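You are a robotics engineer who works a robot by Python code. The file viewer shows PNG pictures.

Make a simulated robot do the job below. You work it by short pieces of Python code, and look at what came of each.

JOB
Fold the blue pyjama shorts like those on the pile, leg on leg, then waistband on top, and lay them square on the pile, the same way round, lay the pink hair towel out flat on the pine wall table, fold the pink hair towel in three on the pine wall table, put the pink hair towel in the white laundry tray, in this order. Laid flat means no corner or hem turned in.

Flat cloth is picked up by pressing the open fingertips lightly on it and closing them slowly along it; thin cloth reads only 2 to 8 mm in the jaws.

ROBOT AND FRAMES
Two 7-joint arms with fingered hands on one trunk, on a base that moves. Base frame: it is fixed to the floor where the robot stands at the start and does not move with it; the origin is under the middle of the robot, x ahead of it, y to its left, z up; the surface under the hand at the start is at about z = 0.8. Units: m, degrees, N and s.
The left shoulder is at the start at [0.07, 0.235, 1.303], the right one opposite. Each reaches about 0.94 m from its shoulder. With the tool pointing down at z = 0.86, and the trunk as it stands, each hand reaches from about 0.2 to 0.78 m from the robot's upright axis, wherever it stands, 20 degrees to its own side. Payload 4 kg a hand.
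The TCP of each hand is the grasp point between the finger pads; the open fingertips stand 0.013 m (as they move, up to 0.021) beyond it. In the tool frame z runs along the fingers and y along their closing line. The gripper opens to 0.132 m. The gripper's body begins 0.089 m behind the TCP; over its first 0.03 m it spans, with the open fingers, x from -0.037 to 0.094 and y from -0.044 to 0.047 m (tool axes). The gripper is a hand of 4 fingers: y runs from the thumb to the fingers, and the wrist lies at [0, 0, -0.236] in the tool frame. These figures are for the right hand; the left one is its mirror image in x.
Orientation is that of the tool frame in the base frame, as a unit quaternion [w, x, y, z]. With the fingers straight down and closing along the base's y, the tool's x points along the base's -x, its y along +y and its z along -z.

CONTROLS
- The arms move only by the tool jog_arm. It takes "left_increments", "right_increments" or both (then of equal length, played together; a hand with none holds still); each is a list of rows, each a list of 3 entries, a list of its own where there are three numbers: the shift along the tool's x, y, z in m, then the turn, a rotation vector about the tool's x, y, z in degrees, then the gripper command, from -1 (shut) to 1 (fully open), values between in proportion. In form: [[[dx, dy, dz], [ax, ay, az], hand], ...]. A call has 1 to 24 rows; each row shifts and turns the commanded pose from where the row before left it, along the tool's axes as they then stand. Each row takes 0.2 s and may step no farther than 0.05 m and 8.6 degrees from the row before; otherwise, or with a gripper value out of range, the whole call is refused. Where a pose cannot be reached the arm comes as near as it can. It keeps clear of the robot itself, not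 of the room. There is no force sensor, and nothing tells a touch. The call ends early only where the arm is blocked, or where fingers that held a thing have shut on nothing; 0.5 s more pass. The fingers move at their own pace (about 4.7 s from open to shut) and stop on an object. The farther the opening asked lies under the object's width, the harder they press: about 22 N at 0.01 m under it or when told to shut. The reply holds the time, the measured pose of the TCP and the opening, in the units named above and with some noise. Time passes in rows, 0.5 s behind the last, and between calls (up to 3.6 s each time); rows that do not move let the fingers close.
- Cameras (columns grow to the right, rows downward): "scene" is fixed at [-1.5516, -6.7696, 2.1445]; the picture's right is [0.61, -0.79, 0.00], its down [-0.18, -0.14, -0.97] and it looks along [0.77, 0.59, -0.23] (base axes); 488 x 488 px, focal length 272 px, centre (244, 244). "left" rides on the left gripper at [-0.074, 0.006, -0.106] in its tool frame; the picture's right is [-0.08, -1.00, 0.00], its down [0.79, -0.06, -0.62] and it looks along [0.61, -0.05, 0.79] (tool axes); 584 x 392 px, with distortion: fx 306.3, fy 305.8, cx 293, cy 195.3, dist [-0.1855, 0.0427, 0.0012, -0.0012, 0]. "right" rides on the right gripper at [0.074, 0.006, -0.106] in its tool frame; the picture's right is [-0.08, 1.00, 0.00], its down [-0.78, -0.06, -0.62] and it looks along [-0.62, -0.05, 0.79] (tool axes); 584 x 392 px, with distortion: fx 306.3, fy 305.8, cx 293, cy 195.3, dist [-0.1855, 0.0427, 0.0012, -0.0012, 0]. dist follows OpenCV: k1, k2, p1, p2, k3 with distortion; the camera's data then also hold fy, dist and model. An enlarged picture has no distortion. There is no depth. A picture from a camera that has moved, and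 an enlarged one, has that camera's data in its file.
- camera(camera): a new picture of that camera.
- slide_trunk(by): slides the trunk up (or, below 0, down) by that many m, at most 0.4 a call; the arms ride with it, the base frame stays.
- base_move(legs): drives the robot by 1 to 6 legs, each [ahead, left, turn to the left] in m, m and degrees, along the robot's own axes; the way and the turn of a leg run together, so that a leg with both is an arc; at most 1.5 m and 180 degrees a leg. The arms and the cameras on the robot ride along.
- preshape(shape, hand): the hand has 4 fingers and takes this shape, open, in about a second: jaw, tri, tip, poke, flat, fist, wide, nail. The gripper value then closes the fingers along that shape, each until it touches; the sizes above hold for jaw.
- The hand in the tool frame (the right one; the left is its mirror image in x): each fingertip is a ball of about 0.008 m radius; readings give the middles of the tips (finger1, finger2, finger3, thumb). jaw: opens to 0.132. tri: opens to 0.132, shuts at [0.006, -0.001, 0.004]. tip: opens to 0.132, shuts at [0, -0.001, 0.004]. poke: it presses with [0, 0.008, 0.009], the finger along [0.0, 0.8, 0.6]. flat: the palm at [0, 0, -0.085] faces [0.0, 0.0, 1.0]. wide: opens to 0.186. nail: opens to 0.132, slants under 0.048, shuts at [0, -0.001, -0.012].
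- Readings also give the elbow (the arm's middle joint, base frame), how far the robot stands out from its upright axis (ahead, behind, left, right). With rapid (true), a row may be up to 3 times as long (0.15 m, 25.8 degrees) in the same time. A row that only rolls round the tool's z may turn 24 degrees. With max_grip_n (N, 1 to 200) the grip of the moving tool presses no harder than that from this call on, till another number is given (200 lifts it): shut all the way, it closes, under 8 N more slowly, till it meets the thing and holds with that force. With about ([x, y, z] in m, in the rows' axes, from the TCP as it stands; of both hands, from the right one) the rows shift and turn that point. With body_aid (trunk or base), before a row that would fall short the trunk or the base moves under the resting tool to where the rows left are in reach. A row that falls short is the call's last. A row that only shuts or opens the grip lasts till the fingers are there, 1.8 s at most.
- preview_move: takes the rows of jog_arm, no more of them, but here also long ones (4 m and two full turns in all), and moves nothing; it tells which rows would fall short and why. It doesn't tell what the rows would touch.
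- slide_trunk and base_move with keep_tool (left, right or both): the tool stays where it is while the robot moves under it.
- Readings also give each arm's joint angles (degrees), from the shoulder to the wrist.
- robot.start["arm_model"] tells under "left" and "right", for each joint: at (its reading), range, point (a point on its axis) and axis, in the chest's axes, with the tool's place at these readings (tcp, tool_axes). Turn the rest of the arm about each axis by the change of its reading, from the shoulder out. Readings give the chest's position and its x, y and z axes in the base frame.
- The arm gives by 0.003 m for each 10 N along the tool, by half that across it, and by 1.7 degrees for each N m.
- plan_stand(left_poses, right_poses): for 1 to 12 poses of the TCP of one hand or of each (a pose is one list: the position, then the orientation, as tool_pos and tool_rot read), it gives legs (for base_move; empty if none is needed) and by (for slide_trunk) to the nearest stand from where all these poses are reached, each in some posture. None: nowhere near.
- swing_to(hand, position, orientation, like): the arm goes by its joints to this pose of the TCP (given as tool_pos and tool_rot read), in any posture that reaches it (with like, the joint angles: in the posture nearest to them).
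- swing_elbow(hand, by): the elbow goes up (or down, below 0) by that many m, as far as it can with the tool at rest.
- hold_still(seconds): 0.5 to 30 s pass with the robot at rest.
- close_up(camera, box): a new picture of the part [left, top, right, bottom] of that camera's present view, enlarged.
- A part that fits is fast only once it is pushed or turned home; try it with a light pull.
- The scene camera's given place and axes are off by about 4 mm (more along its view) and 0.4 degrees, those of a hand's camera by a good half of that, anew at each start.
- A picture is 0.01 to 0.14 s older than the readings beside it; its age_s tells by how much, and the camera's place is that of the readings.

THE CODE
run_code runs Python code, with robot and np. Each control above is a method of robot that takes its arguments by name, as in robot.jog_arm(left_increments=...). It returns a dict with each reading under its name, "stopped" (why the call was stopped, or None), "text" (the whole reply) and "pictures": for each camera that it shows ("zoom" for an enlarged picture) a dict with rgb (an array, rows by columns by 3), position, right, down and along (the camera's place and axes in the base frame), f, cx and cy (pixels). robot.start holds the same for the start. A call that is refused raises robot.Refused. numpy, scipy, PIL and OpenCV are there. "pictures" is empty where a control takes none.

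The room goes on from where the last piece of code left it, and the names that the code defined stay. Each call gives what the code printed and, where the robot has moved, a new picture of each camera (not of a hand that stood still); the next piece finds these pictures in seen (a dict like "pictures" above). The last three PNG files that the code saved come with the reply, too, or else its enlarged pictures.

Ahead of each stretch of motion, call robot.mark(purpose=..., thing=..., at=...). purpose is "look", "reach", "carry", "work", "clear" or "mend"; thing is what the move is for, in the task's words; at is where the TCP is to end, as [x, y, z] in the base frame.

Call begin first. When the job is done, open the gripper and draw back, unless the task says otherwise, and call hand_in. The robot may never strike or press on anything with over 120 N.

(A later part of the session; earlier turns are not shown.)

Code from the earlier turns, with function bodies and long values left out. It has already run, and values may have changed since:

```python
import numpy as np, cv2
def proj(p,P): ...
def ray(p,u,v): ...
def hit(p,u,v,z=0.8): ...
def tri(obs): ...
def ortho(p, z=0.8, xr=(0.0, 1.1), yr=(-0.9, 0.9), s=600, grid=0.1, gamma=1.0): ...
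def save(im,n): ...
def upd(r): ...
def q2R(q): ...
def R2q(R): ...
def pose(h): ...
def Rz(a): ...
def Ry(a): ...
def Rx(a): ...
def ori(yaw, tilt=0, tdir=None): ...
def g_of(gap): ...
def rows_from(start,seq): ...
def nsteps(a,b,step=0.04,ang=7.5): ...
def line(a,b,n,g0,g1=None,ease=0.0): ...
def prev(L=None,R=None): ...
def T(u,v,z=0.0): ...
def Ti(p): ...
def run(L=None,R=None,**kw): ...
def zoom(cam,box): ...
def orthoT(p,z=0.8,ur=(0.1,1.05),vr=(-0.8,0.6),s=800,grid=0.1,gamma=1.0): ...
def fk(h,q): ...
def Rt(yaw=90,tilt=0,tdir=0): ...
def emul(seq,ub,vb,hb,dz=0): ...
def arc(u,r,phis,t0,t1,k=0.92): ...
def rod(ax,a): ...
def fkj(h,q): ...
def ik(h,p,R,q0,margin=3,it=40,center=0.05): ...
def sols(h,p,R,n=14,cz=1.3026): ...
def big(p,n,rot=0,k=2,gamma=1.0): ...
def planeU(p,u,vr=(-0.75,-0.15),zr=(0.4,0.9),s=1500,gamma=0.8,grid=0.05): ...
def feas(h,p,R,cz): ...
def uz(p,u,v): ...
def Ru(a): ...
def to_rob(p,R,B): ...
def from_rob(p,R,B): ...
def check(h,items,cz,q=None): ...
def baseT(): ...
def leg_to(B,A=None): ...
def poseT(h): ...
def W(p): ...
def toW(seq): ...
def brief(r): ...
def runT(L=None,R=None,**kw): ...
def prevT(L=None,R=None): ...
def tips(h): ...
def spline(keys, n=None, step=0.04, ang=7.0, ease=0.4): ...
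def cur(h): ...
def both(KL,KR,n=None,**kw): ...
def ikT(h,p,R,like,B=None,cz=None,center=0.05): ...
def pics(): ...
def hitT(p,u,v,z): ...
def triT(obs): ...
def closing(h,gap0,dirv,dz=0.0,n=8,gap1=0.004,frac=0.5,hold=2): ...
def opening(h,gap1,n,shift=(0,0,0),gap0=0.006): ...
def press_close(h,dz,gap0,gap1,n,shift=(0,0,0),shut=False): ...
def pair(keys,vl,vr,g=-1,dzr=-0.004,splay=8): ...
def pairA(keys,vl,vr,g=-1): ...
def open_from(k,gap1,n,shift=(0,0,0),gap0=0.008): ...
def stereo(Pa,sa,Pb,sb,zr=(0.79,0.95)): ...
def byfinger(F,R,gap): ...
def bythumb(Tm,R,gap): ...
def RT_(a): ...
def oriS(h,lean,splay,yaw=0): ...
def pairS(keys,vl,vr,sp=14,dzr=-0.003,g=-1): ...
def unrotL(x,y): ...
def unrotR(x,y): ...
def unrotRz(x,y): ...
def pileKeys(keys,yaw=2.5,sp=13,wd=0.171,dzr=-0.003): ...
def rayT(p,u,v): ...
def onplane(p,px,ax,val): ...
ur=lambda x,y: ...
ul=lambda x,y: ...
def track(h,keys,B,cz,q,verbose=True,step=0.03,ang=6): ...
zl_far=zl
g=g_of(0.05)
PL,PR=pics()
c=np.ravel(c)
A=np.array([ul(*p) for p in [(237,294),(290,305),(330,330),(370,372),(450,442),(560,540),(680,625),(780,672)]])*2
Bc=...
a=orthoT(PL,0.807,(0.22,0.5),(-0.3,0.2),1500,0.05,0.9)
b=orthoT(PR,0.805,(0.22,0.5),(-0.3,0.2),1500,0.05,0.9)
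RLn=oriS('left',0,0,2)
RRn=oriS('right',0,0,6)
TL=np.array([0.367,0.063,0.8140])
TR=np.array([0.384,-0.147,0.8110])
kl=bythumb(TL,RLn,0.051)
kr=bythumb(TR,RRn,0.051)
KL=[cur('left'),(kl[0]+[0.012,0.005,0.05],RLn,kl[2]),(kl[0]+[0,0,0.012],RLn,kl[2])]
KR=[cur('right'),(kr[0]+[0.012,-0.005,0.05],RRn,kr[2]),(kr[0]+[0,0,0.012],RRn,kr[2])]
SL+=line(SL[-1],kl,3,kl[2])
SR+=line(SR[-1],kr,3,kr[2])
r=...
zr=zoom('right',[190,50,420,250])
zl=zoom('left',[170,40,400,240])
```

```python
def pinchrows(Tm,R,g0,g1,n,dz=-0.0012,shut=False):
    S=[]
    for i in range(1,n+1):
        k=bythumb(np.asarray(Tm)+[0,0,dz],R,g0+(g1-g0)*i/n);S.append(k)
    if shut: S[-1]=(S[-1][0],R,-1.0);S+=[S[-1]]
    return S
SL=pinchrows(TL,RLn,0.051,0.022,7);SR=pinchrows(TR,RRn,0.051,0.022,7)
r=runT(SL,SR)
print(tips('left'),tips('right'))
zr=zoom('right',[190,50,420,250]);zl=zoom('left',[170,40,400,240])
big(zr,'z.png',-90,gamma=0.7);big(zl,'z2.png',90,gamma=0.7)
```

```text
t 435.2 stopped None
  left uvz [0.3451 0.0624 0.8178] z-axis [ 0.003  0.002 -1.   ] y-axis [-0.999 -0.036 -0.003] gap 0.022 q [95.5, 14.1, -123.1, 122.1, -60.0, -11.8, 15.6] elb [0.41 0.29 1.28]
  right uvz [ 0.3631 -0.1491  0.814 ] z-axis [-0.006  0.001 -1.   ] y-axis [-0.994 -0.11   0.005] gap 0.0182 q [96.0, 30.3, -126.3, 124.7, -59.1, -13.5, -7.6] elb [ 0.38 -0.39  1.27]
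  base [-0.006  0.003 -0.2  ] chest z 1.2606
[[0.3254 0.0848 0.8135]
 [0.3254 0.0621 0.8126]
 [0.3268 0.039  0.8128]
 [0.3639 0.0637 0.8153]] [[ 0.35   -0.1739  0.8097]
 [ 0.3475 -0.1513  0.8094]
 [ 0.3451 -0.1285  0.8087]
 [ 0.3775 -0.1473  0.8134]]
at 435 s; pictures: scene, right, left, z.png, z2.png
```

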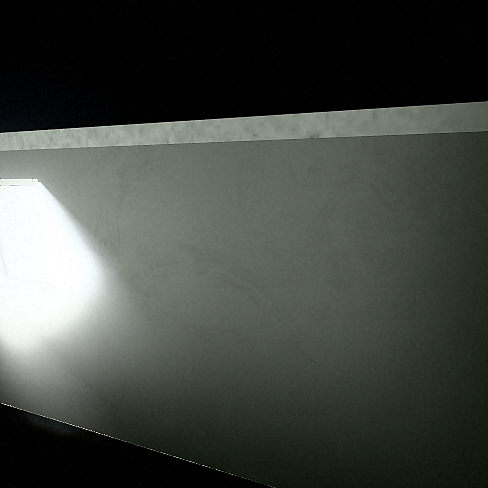

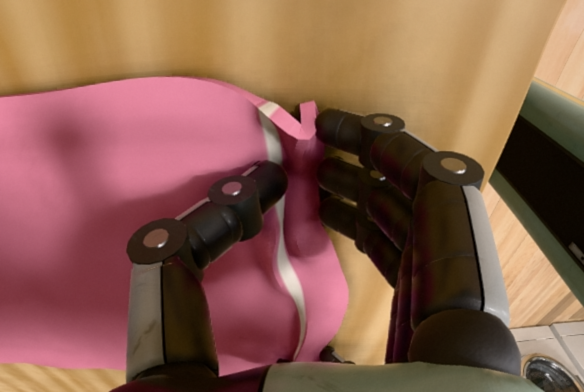

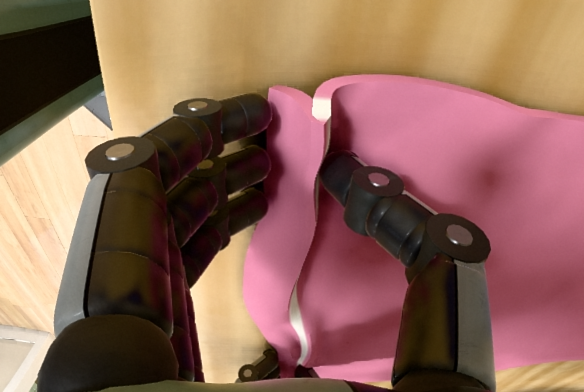

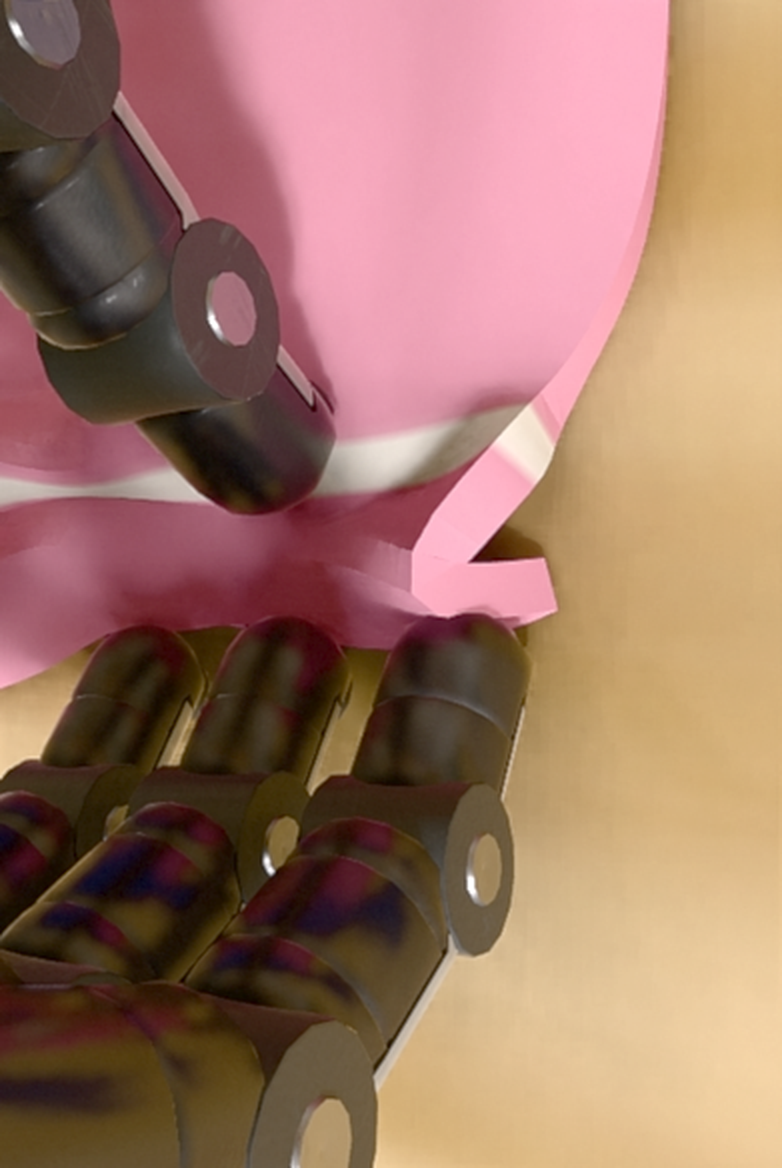

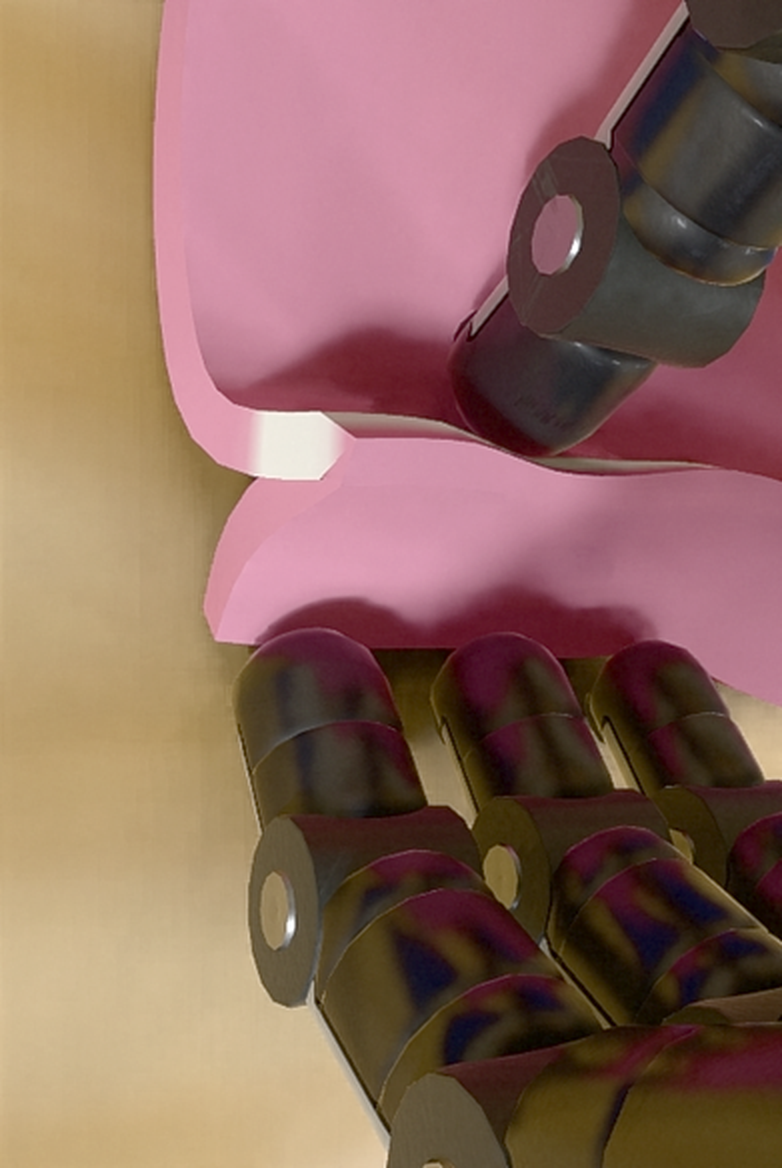

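```python
SL=pinchrows(TL+[-0.002,0,0],RLn,0.022,0.006,4,dz=-0.0005,shut=True);SR=pinchrows(TR+[-0.004,0,0],RRn,0.022,0.006,4,dz=-0.0005,shut=True)
r=runT(SL,SR,max_grip_n=10)
print(tips('left'),tips('right'))
zr=zoom('right',[190,50,420,250]);zl=zoom('left',[170,40,400,240])
big(zr,'z.png',-90,gamma=0.7);big(zl,'z2.png',90,gamma=0.7)
```

```text
t 436.7 stopped None
  left uvz [0.3531 0.0626 0.8169] z-axis [-0.006  0.001 -1.   ] y-axis [-0.999 -0.036  0.006] gap 0.0146 q [95.5, 14.6, -123.0, 120.7, -59.7, -10.6, 13.9] elb [0.41 0.3  1.28]
  right uvz [ 0.3673 -0.1484  0.814 ] z-axis [ 0.005 -0.006 -1.   ] y-axis [-0.995 -0.102 -0.004] gap 0.0091 q [96.1, 29.9, -126.1, 124.4, -59.5, -13.9, -6.8] elb [ 0.38 -0.39  1.28]
  base [-0.006  0.002 -0.2  ] chest z 1.2605
[[0.3412 0.0853 0.8144]
 [0.337  0.0619 0.8118]
 [0.3413 0.0395 0.813 ]
 [0.3616 0.0628 0.8173]] [[ 0.3606 -0.1726  0.8099]
 [ 0.3551 -0.1491  0.8097]
 [ 0.3548 -0.1264  0.81  ]
 [ 0.3757 -0.1472  0.8127]]
at 437 s; pictures: scene, right, left, z.png, z2.png
```

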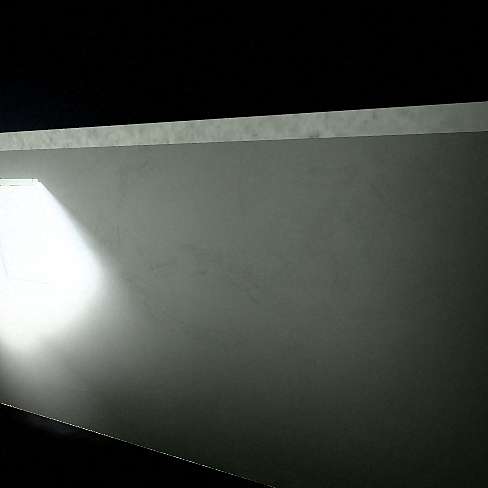

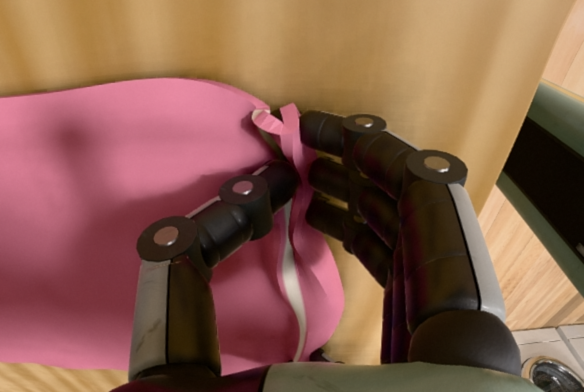

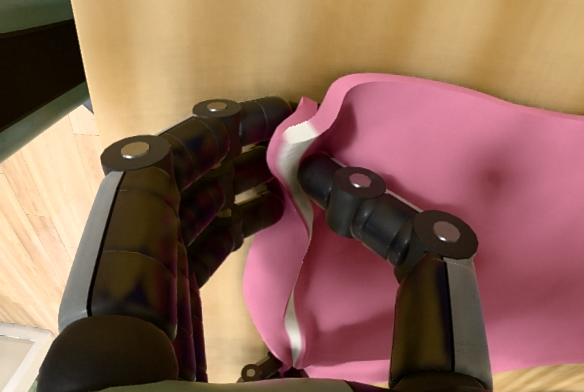

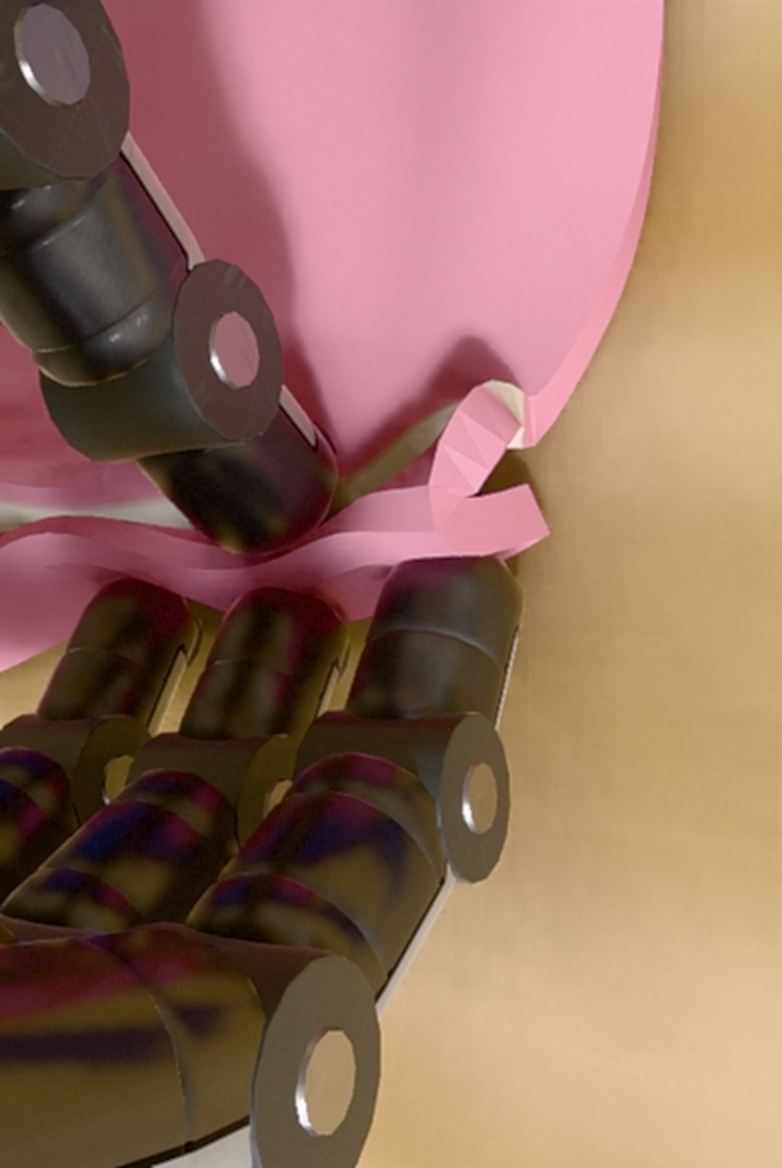

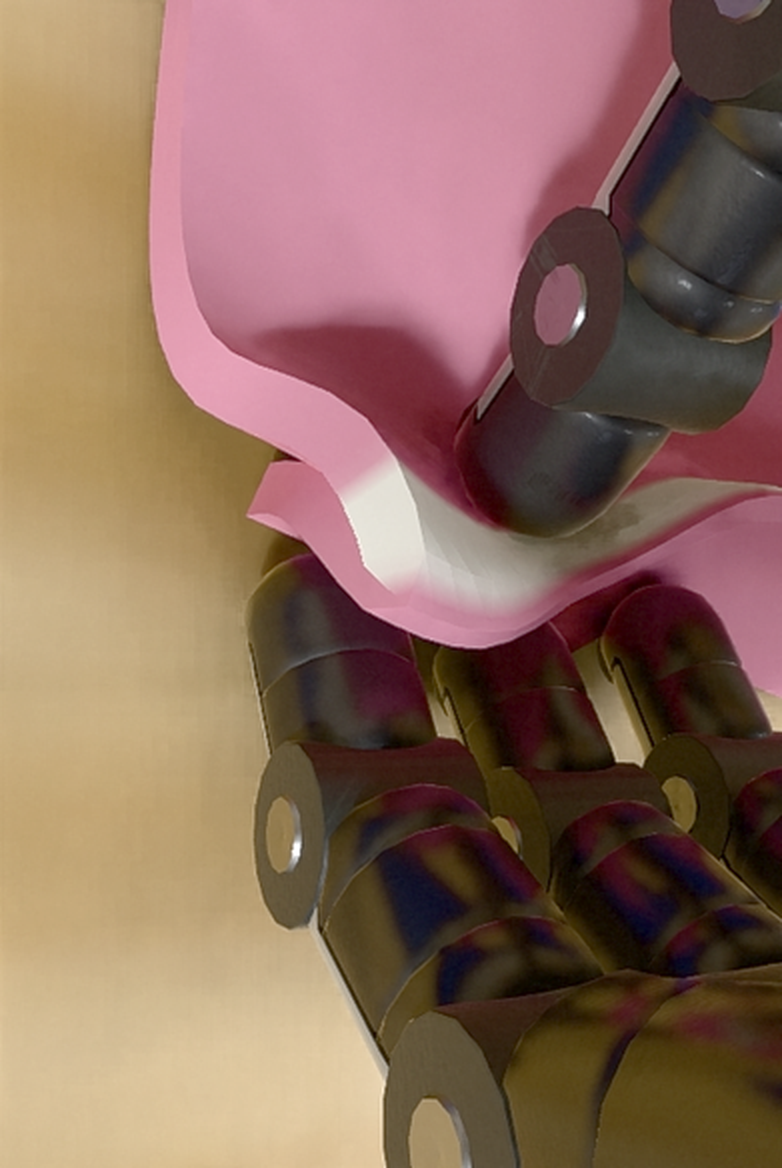

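```python
robot.mark(purpose='work',thing='pink hair towel (first fold)',at=W((0.236,-0.03,0.845)))
KL=[cur('left'),((0.345,0.063,0.828),oriS('left',-1,0,2),-1),((0.30,0.07,0.836),oriS('left',-7,3,1),-1),((0.238,0.078,0.842),oriS('left',-16,6,0),-1)]
KR=[cur('right'),((0.358,-0.148,0.825),oriS('right',-1,0,5),-1),((0.305,-0.141,0.833),oriS('right',-7,3,3),-1),((0.232,-0.134,0.839),oriS('right',-16,6,0),-1)]
SL,SR=both(KL,KR,n=10)
r=prevT(SL,SR)
if 'every row' in r['text']:
    r=runT(SL,SR)
PL,PR=pics()
big(PR,'r.png',-90,gamma=0.8);big(PL,'l.png',90,gamma=0.8)
```

```text
every row is in reach
left fingertips at the last pose, as now bent (base frame): [[0.172, 0.179, 0.838], [0.176, 0.155, 0.84], [0.189, 0.136, 0.842], [0.199, 0.165, 0.838]]
right fingertips at the last pose, as now bent (base frame): [[0.265, -0.062, 0.834], [0.253, -0.042, 0.837], [0.248, -0.019, 0.839], [0.273, -0.034, 0.835]]
t 439.2 stopped None
  left uvz [0.2377 0.0791 0.8409] z-axis [-0.272 -0.107 -0.956] y-axis [-0.962  0.003  0.273] gap 0.0065 q [93.6, 24.5, -121.9, 133.8, -55.0, -4.1, 13.3] elb [0.39 0.36 1.27]
  right uvz [ 0.2312 -0.1334  0.8388] z-axis [-0.277  0.103 -0.955] y-axis [-0.96   0.002  0.279] gap 0.0046 q [93.3, 35.4, -124.0, 137.4, -57.5, -5.7, 5.5] elb [ 0.36 -0.42  1.26]
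  base [-0.006  0.002 -0.2  ] chest z 1.2602
at 439 s; pictures: scene, right, left, r.png, l.png
```

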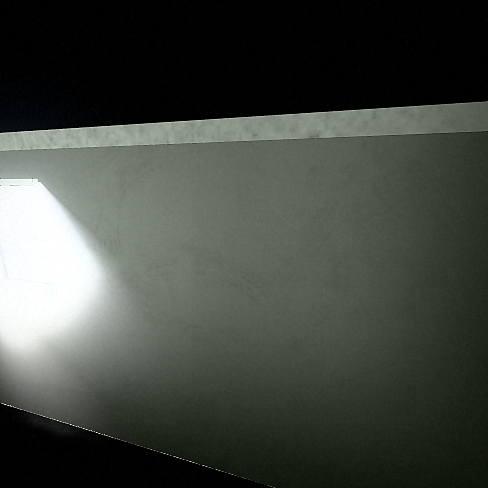

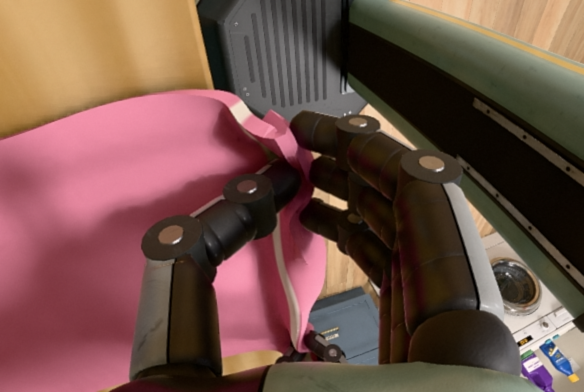

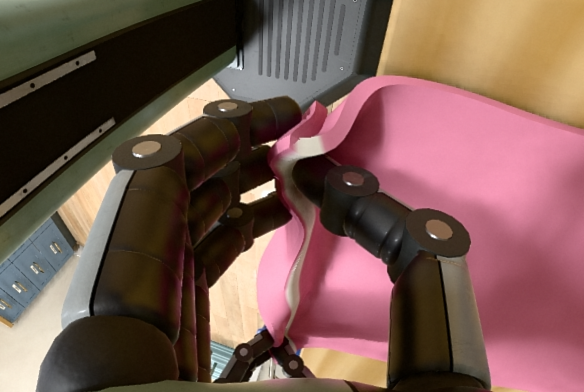

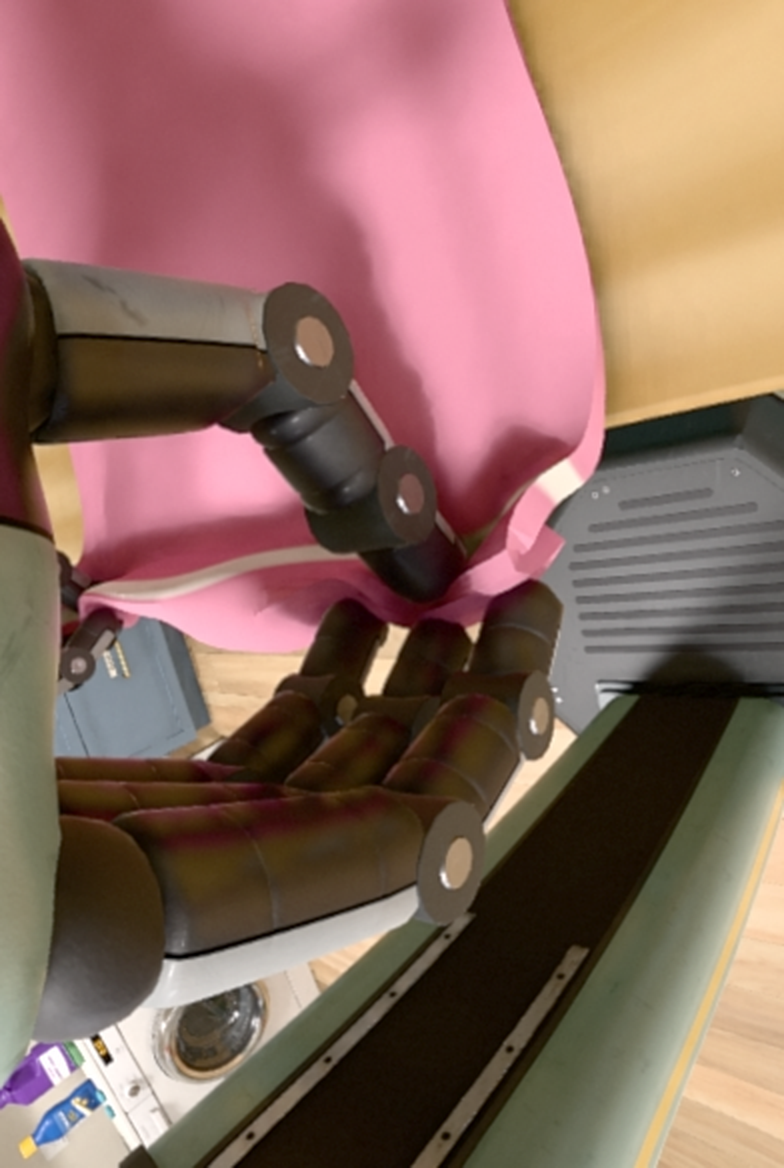

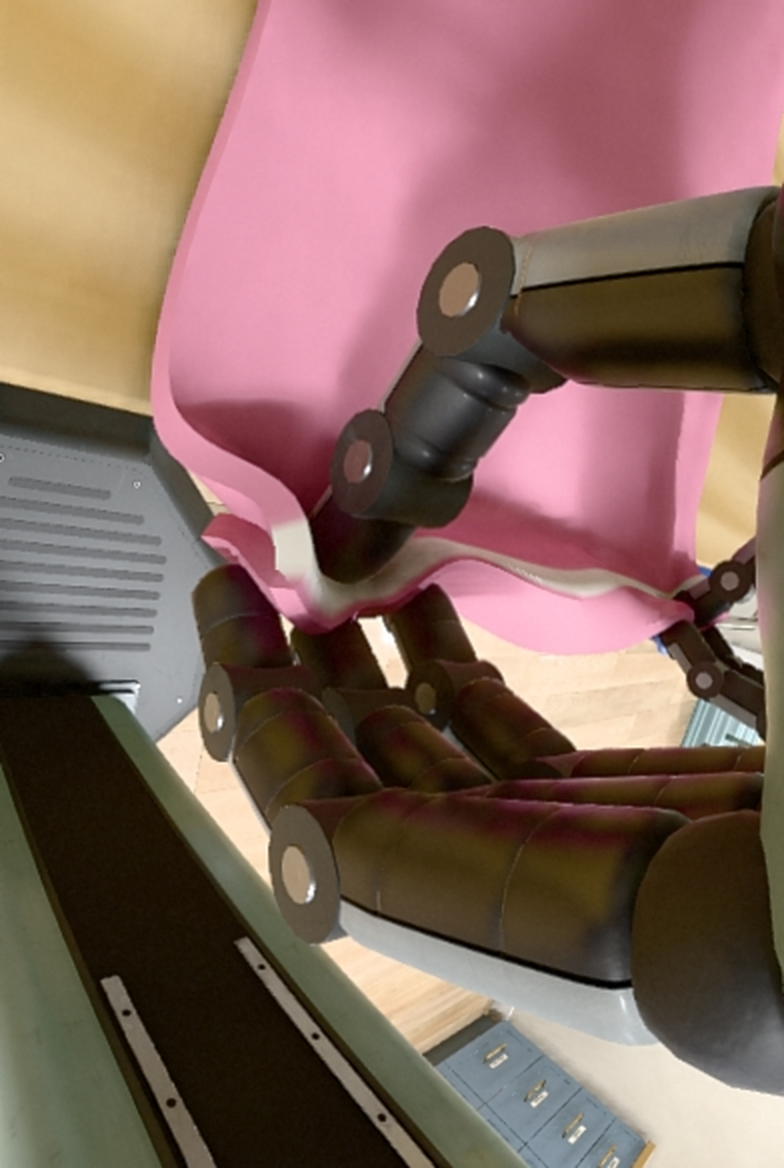

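```python
vl,vr=0.0785,-0.134
def pairO(keys,vl,vr,dur=-0.005,dzr=-0.003,g=-1,yaw=0):
    KL=[cur('left')]+[((u,vl,z),oriS('left',t,s,yaw),g) for u,z,t,s in keys]
    KR=[cur('right')]+[((u+dur,vr,z+dzr),oriS('right',t,s,yaw),g) for u,z,t,s in keys]
    return KL,KR
KL,KR=pairO([(0.285,0.885,-8,4),(0.35,0.912,3,2)],vl,vr,dur=-0.003)
SL,SR=both(KL,KR,n=7)
r=prevT(SL,SR)
if 'every row' in r['text']:
    r=runT(SL,SR)
PL,PR=pics()
big(PR,'r.png',-90,gamma=0.8);big(PL,'l.png',90,gamma=0.8)
a=orthoT(PL,0.807,(0.2,0.8),(-0.3,0.25),1300,0.05,0.9);b=orthoT(PR,0.805,(0.2,0.8),(-0.3,0.25),1300,0.05,0.9)
save(np.hstack([a,b]),'o.png')
```

```text
every row is in reach
left fingertips at the last pose, as now bent (base frame): [[0.28, 0.222, 0.907], [0.283, 0.198, 0.905], [0.298, 0.179, 0.908], [0.302, 0.206, 0.911]]
right fingertips at the last pose, as now bent (base frame): [[0.376, -0.018, 0.905], [0.362, 0.001, 0.902], [0.358, 0.024, 0.906], [0.38, 0.008, 0.907]]
t 441.3 stopped None
  left uvz [0.3502 0.078  0.9125] z-axis [ 0.048 -0.028 -0.998] y-axis [-0.999 -0.001 -0.048] gap 0.0042 q [107.6, 21.1, -116.2, 133.7, -64.0, -4.5, 18.7] elb [0.39 0.33 1.35]
  right uvz [ 0.3487 -0.1345  0.9094] z-axis [ 0.055  0.032 -0.998] y-axis [-0.998  0.002 -0.055] gap 0.0046 q [107.6, 32.5, -118.8, 138.3, -65.1, -7.6, 11.0] elb [ 0.36 -0.4   1.34]
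  base [-0.006  0.002 -0.2  ] chest z 1.2607
at 442 s; pictures: scene, right, left, r.png, l.png, o.png
```

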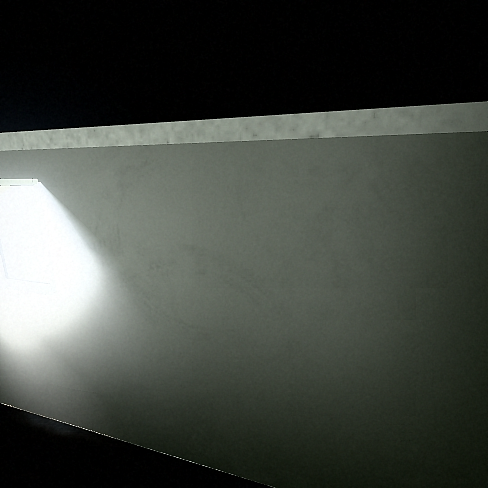

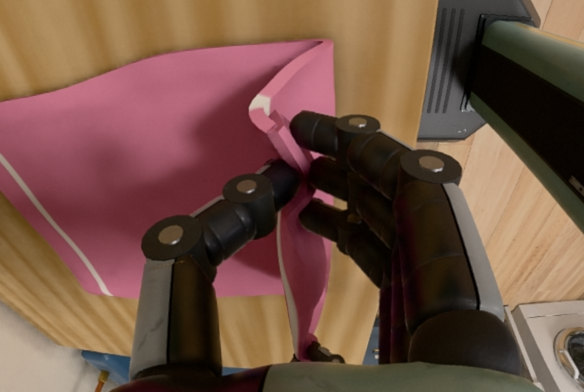

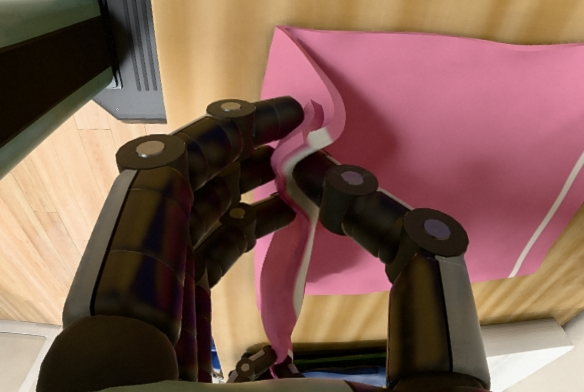

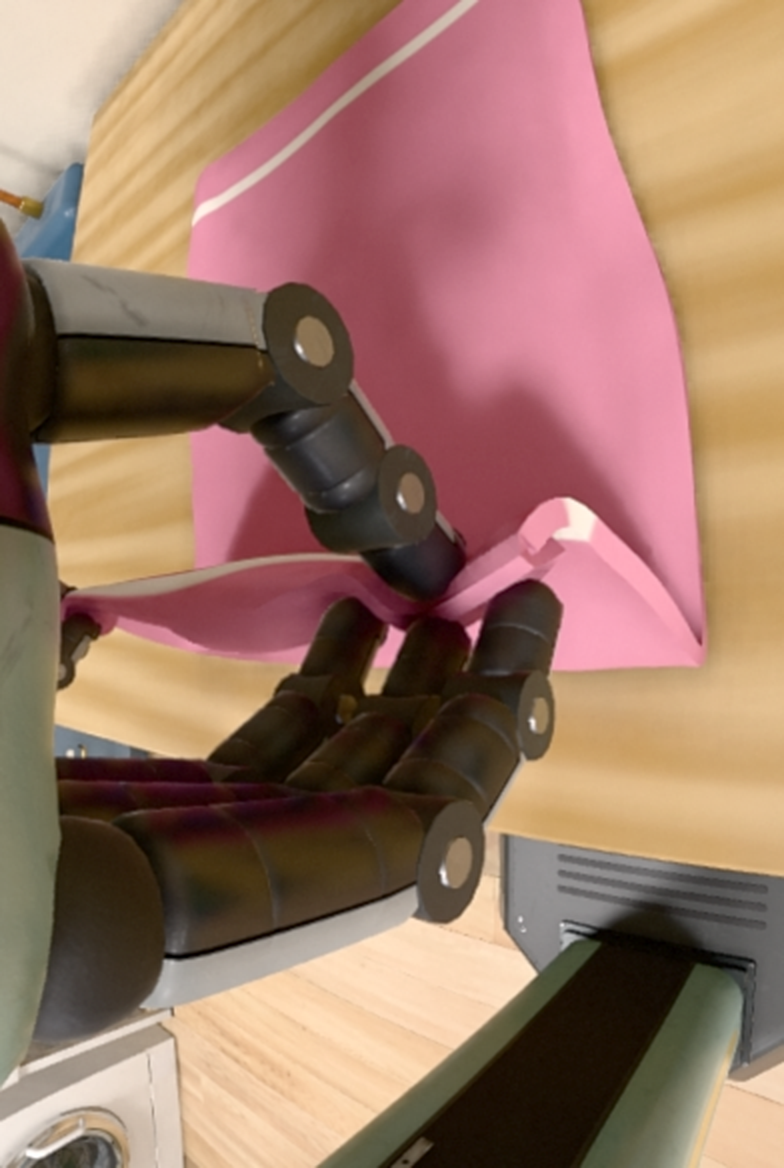

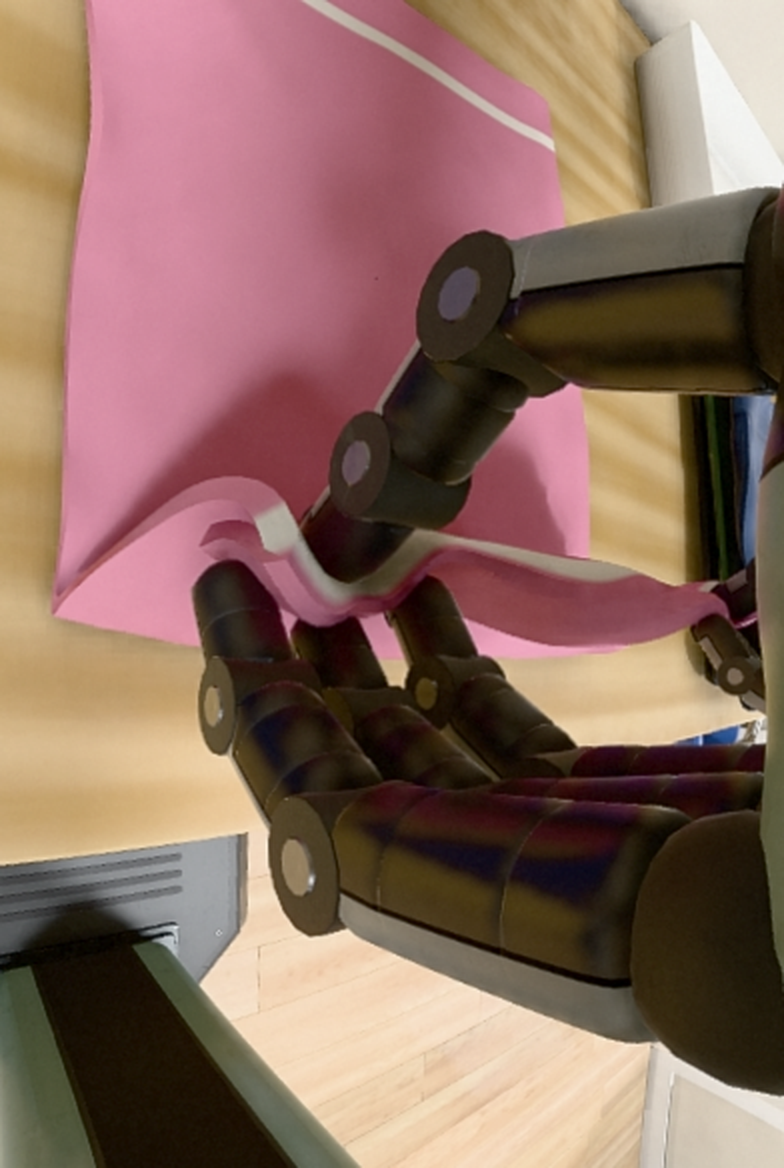

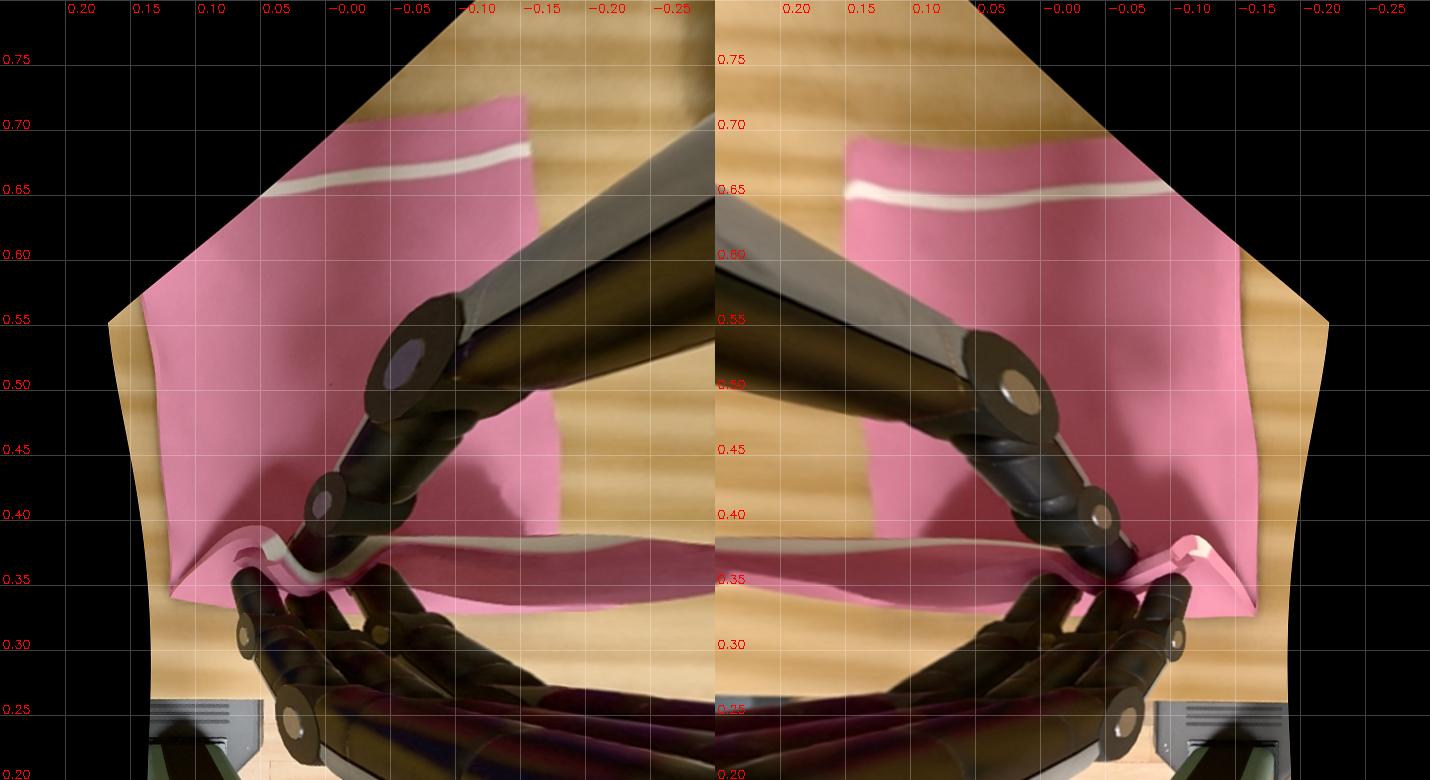

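```python
robot.mark(purpose='work',thing='pink hair towel (first fold)',at=W((0.465,-0.015,0.838)))
KL=[cur('left'),((0.402,0.085,0.883),oriS('left',3,2,4),-1),((0.447,0.091,0.838),oriS('left',3,2,6),-1)]
KR=[cur('right'),((0.425,-0.127,0.885),oriS('right',3,2,4),-1),((0.482,-0.121,0.835),oriS('right',3,2,6),-1)]
SL,SR=both(KL,KR,n=8)
r=prevT(SL,SR)
if 'every row' in r['text']:
    r=runT(SL,SR)
PL,PR=pics()
big(PR,'r.png',-90,gamma=0.8);big(PL,'l.png',90,gamma=0.8)
a=orthoT(PL,0.81,(0.2,0.8),(-0.3,0.25),1300,0.05,0.9);b=orthoT(PR,0.808,(0.2,0.8),(-0.3,0.25),1300,0.05,0.9)
save(np.hstack([a,b]),'o.png')
```

```text
every row is in reach
left fingertips at the last pose, as now bent (base frame): [[0.365, 0.268, 0.832], [0.369, 0.244, 0.831], [0.387, 0.228, 0.835], [0.388, 0.254, 0.836]]
right fingertips at the last pose, as now bent (base frame): [[0.497, 0.045, 0.83], [0.481, 0.063, 0.828], [0.475, 0.086, 0.832], [0.498, 0.072, 0.833]]
t 444.2 stopped None
  left uvz [0.4479 0.0905 0.8375] z-axis [ 0.06  -0.033 -0.998] y-axis [-0.993 -0.105 -0.056] gap 0.0042 q [98.9, 22.1, -122.8, 112.3, -57.6, -6.6, 2.9] elb [0.4  0.34 1.3 ]
  right uvz [ 0.4811 -0.1206  0.834 ] z-axis [ 0.047  0.048 -0.998] y-axis [-0.993 -0.102 -0.051] gap 0.0046 q [97.9, 26.6, -122.5, 106.8, -57.1, -3.5, -18.5] elb [ 0.39 -0.37  1.29]
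  base [-0.006  0.003 -0.2  ] chest z 1.2622
at 444 s; pictures: scene, right, left, r.png, l.png, o.png
```

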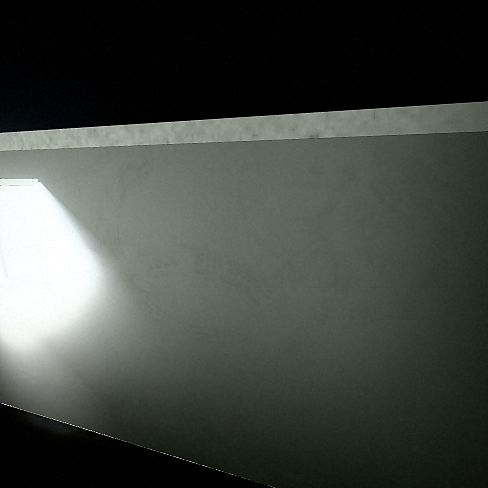

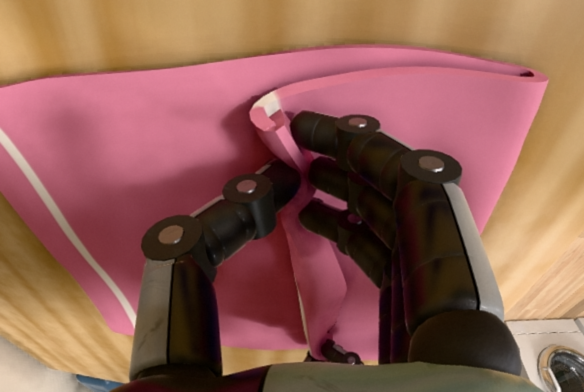

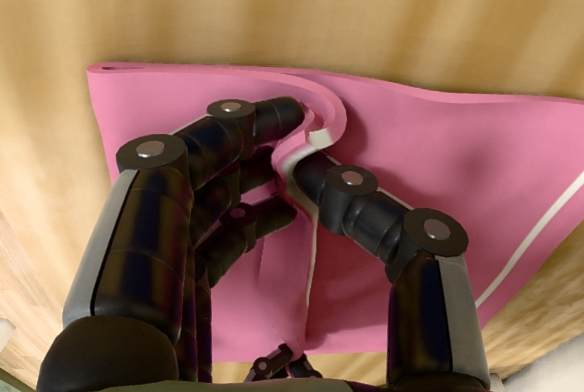

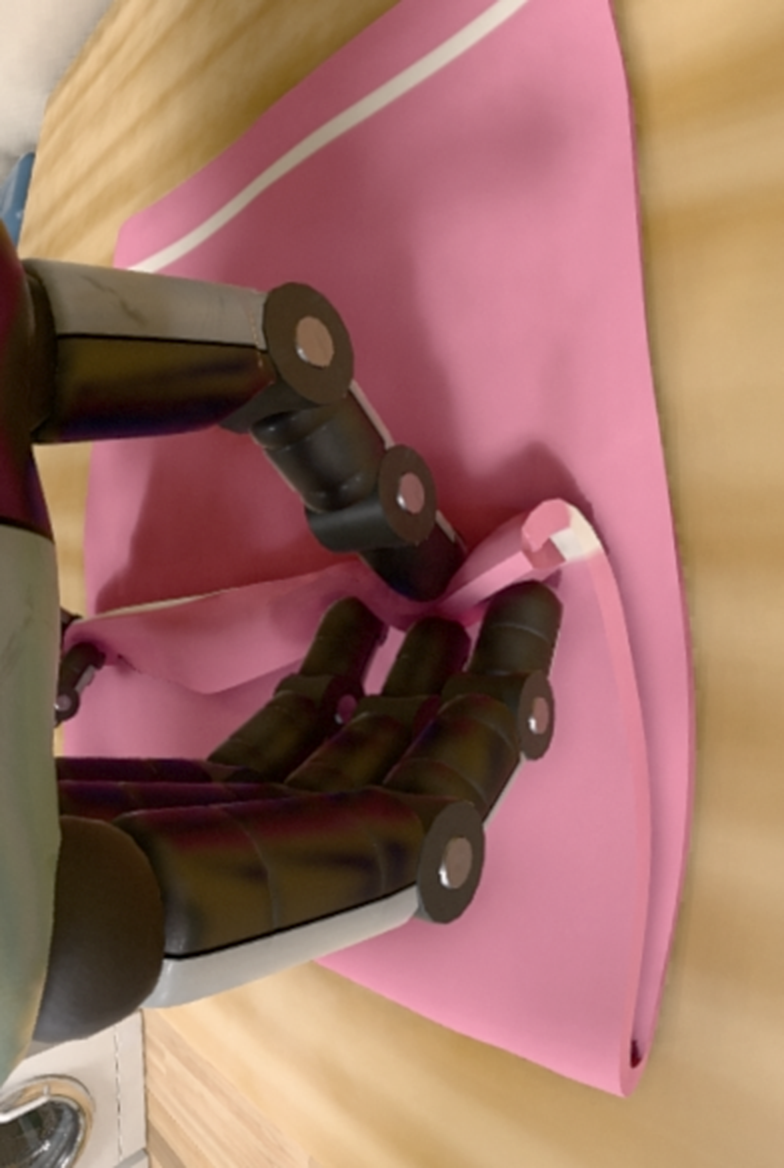

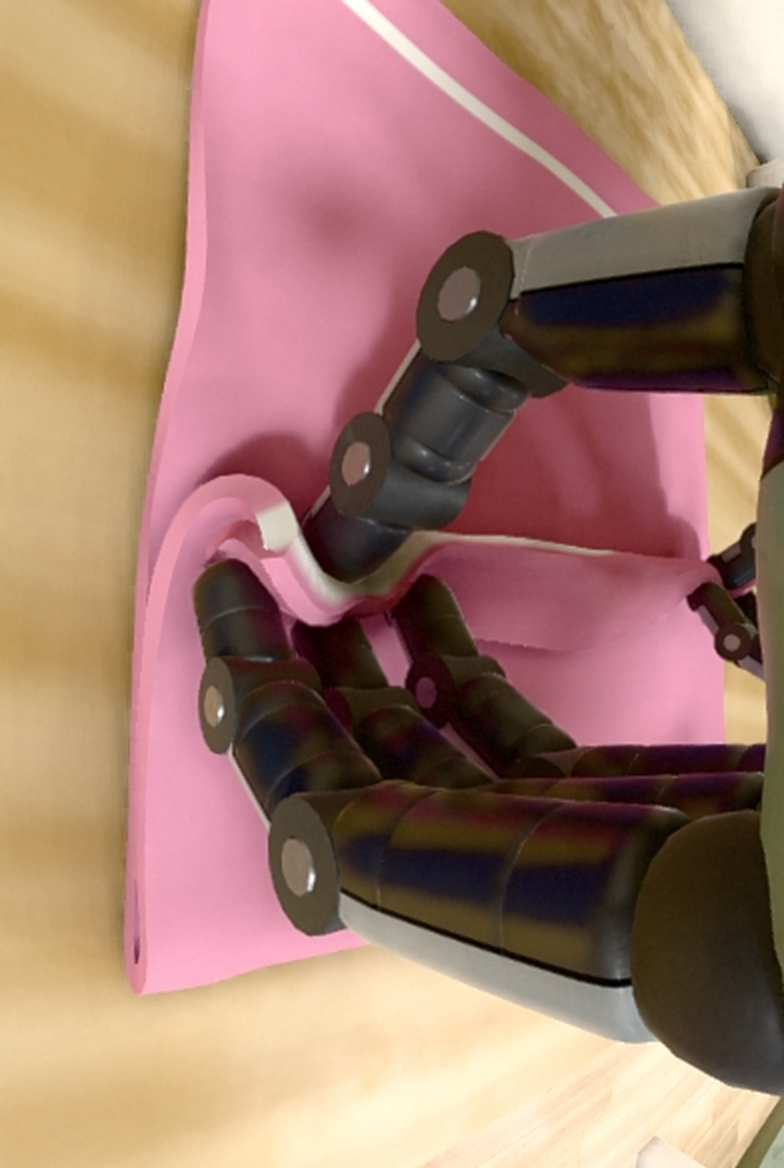

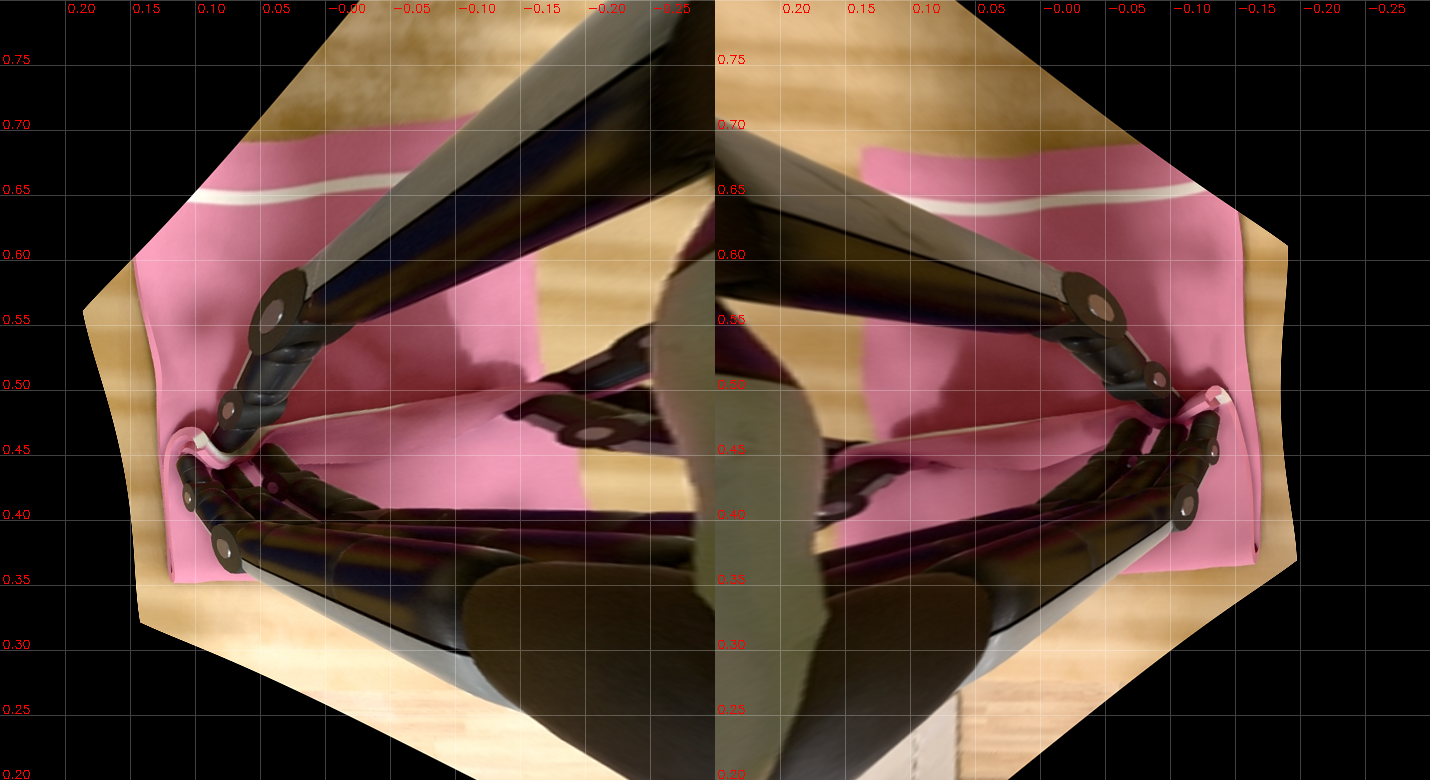

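```python
robot.mark(purpose='clear',thing='pink hair towel',at=W((0.49,-0.015,0.838)))
SS={}
for h in('left','right'):
    p,R=poseT(h)
    F=p+R@np.array([0,0.012,0.005]);S=[]
    for i,(gp,du) in enumerate([(0.011,0),(0.017,0),(0.023,0),(0.029,0.001),(0.035,0.003),(0.041,0.006),(0.046,0.01)]):
        t=(i+1)/7
        S.append(byfinger(F+[du,du*0.07,-0.004*t],oriS(h,3+12*t,2,6),gp))
    SS[h]=S;print(h,np.round(F,3))
r=prevT(SS['left'],SS['right'])
if 'every row' in r['text']:
    r=runT(SS['left'],SS['right'])
PL,PR=pics()
big(PR,'r.png',-90,gamma=0.8);big(PL,'l.png',90,gamma=0.8)
```

```text
left [0.436 0.089 0.832]
right [ 0.469 -0.122  0.828]
every row is in reach
left fingertips at the last pose, as now bent (base frame): [[0.39, 0.281, 0.835], [0.395, 0.258, 0.832], [0.411, 0.241, 0.837], [0.412, 0.267, 0.841]]
right fingertips at the last pose, as now bent (base frame): [[0.522, 0.058, 0.832], [0.506, 0.076, 0.829], [0.499, 0.099, 0.834], [0.522, 0.085, 0.838]]
t 446.1 stopped None
  left uvz [0.4749 0.0923 0.8408] z-axis [ 0.263 -0.011 -0.965] y-axis [-0.96  -0.1   -0.261] gap 0.0399 q [100.0, 20.3, -125.2, 115.6, -57.1, -19.9, 6.9] elb [0.4  0.33 1.3 ]
  right uvz [ 0.5081 -0.1174  0.8378] z-axis [ 0.251  0.059 -0.966] y-axis [-0.961 -0.105 -0.257] gap 0.0405 q [98.0, 27.9, -123.6, 111.2, -53.5, -17.6, -17.6] elb [ 0.38 -0.37  1.29]
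  base [-0.006  0.002 -0.2  ] chest z 1.2617
at 446 s; pictures: scene, right, left, r.png, l.png
```

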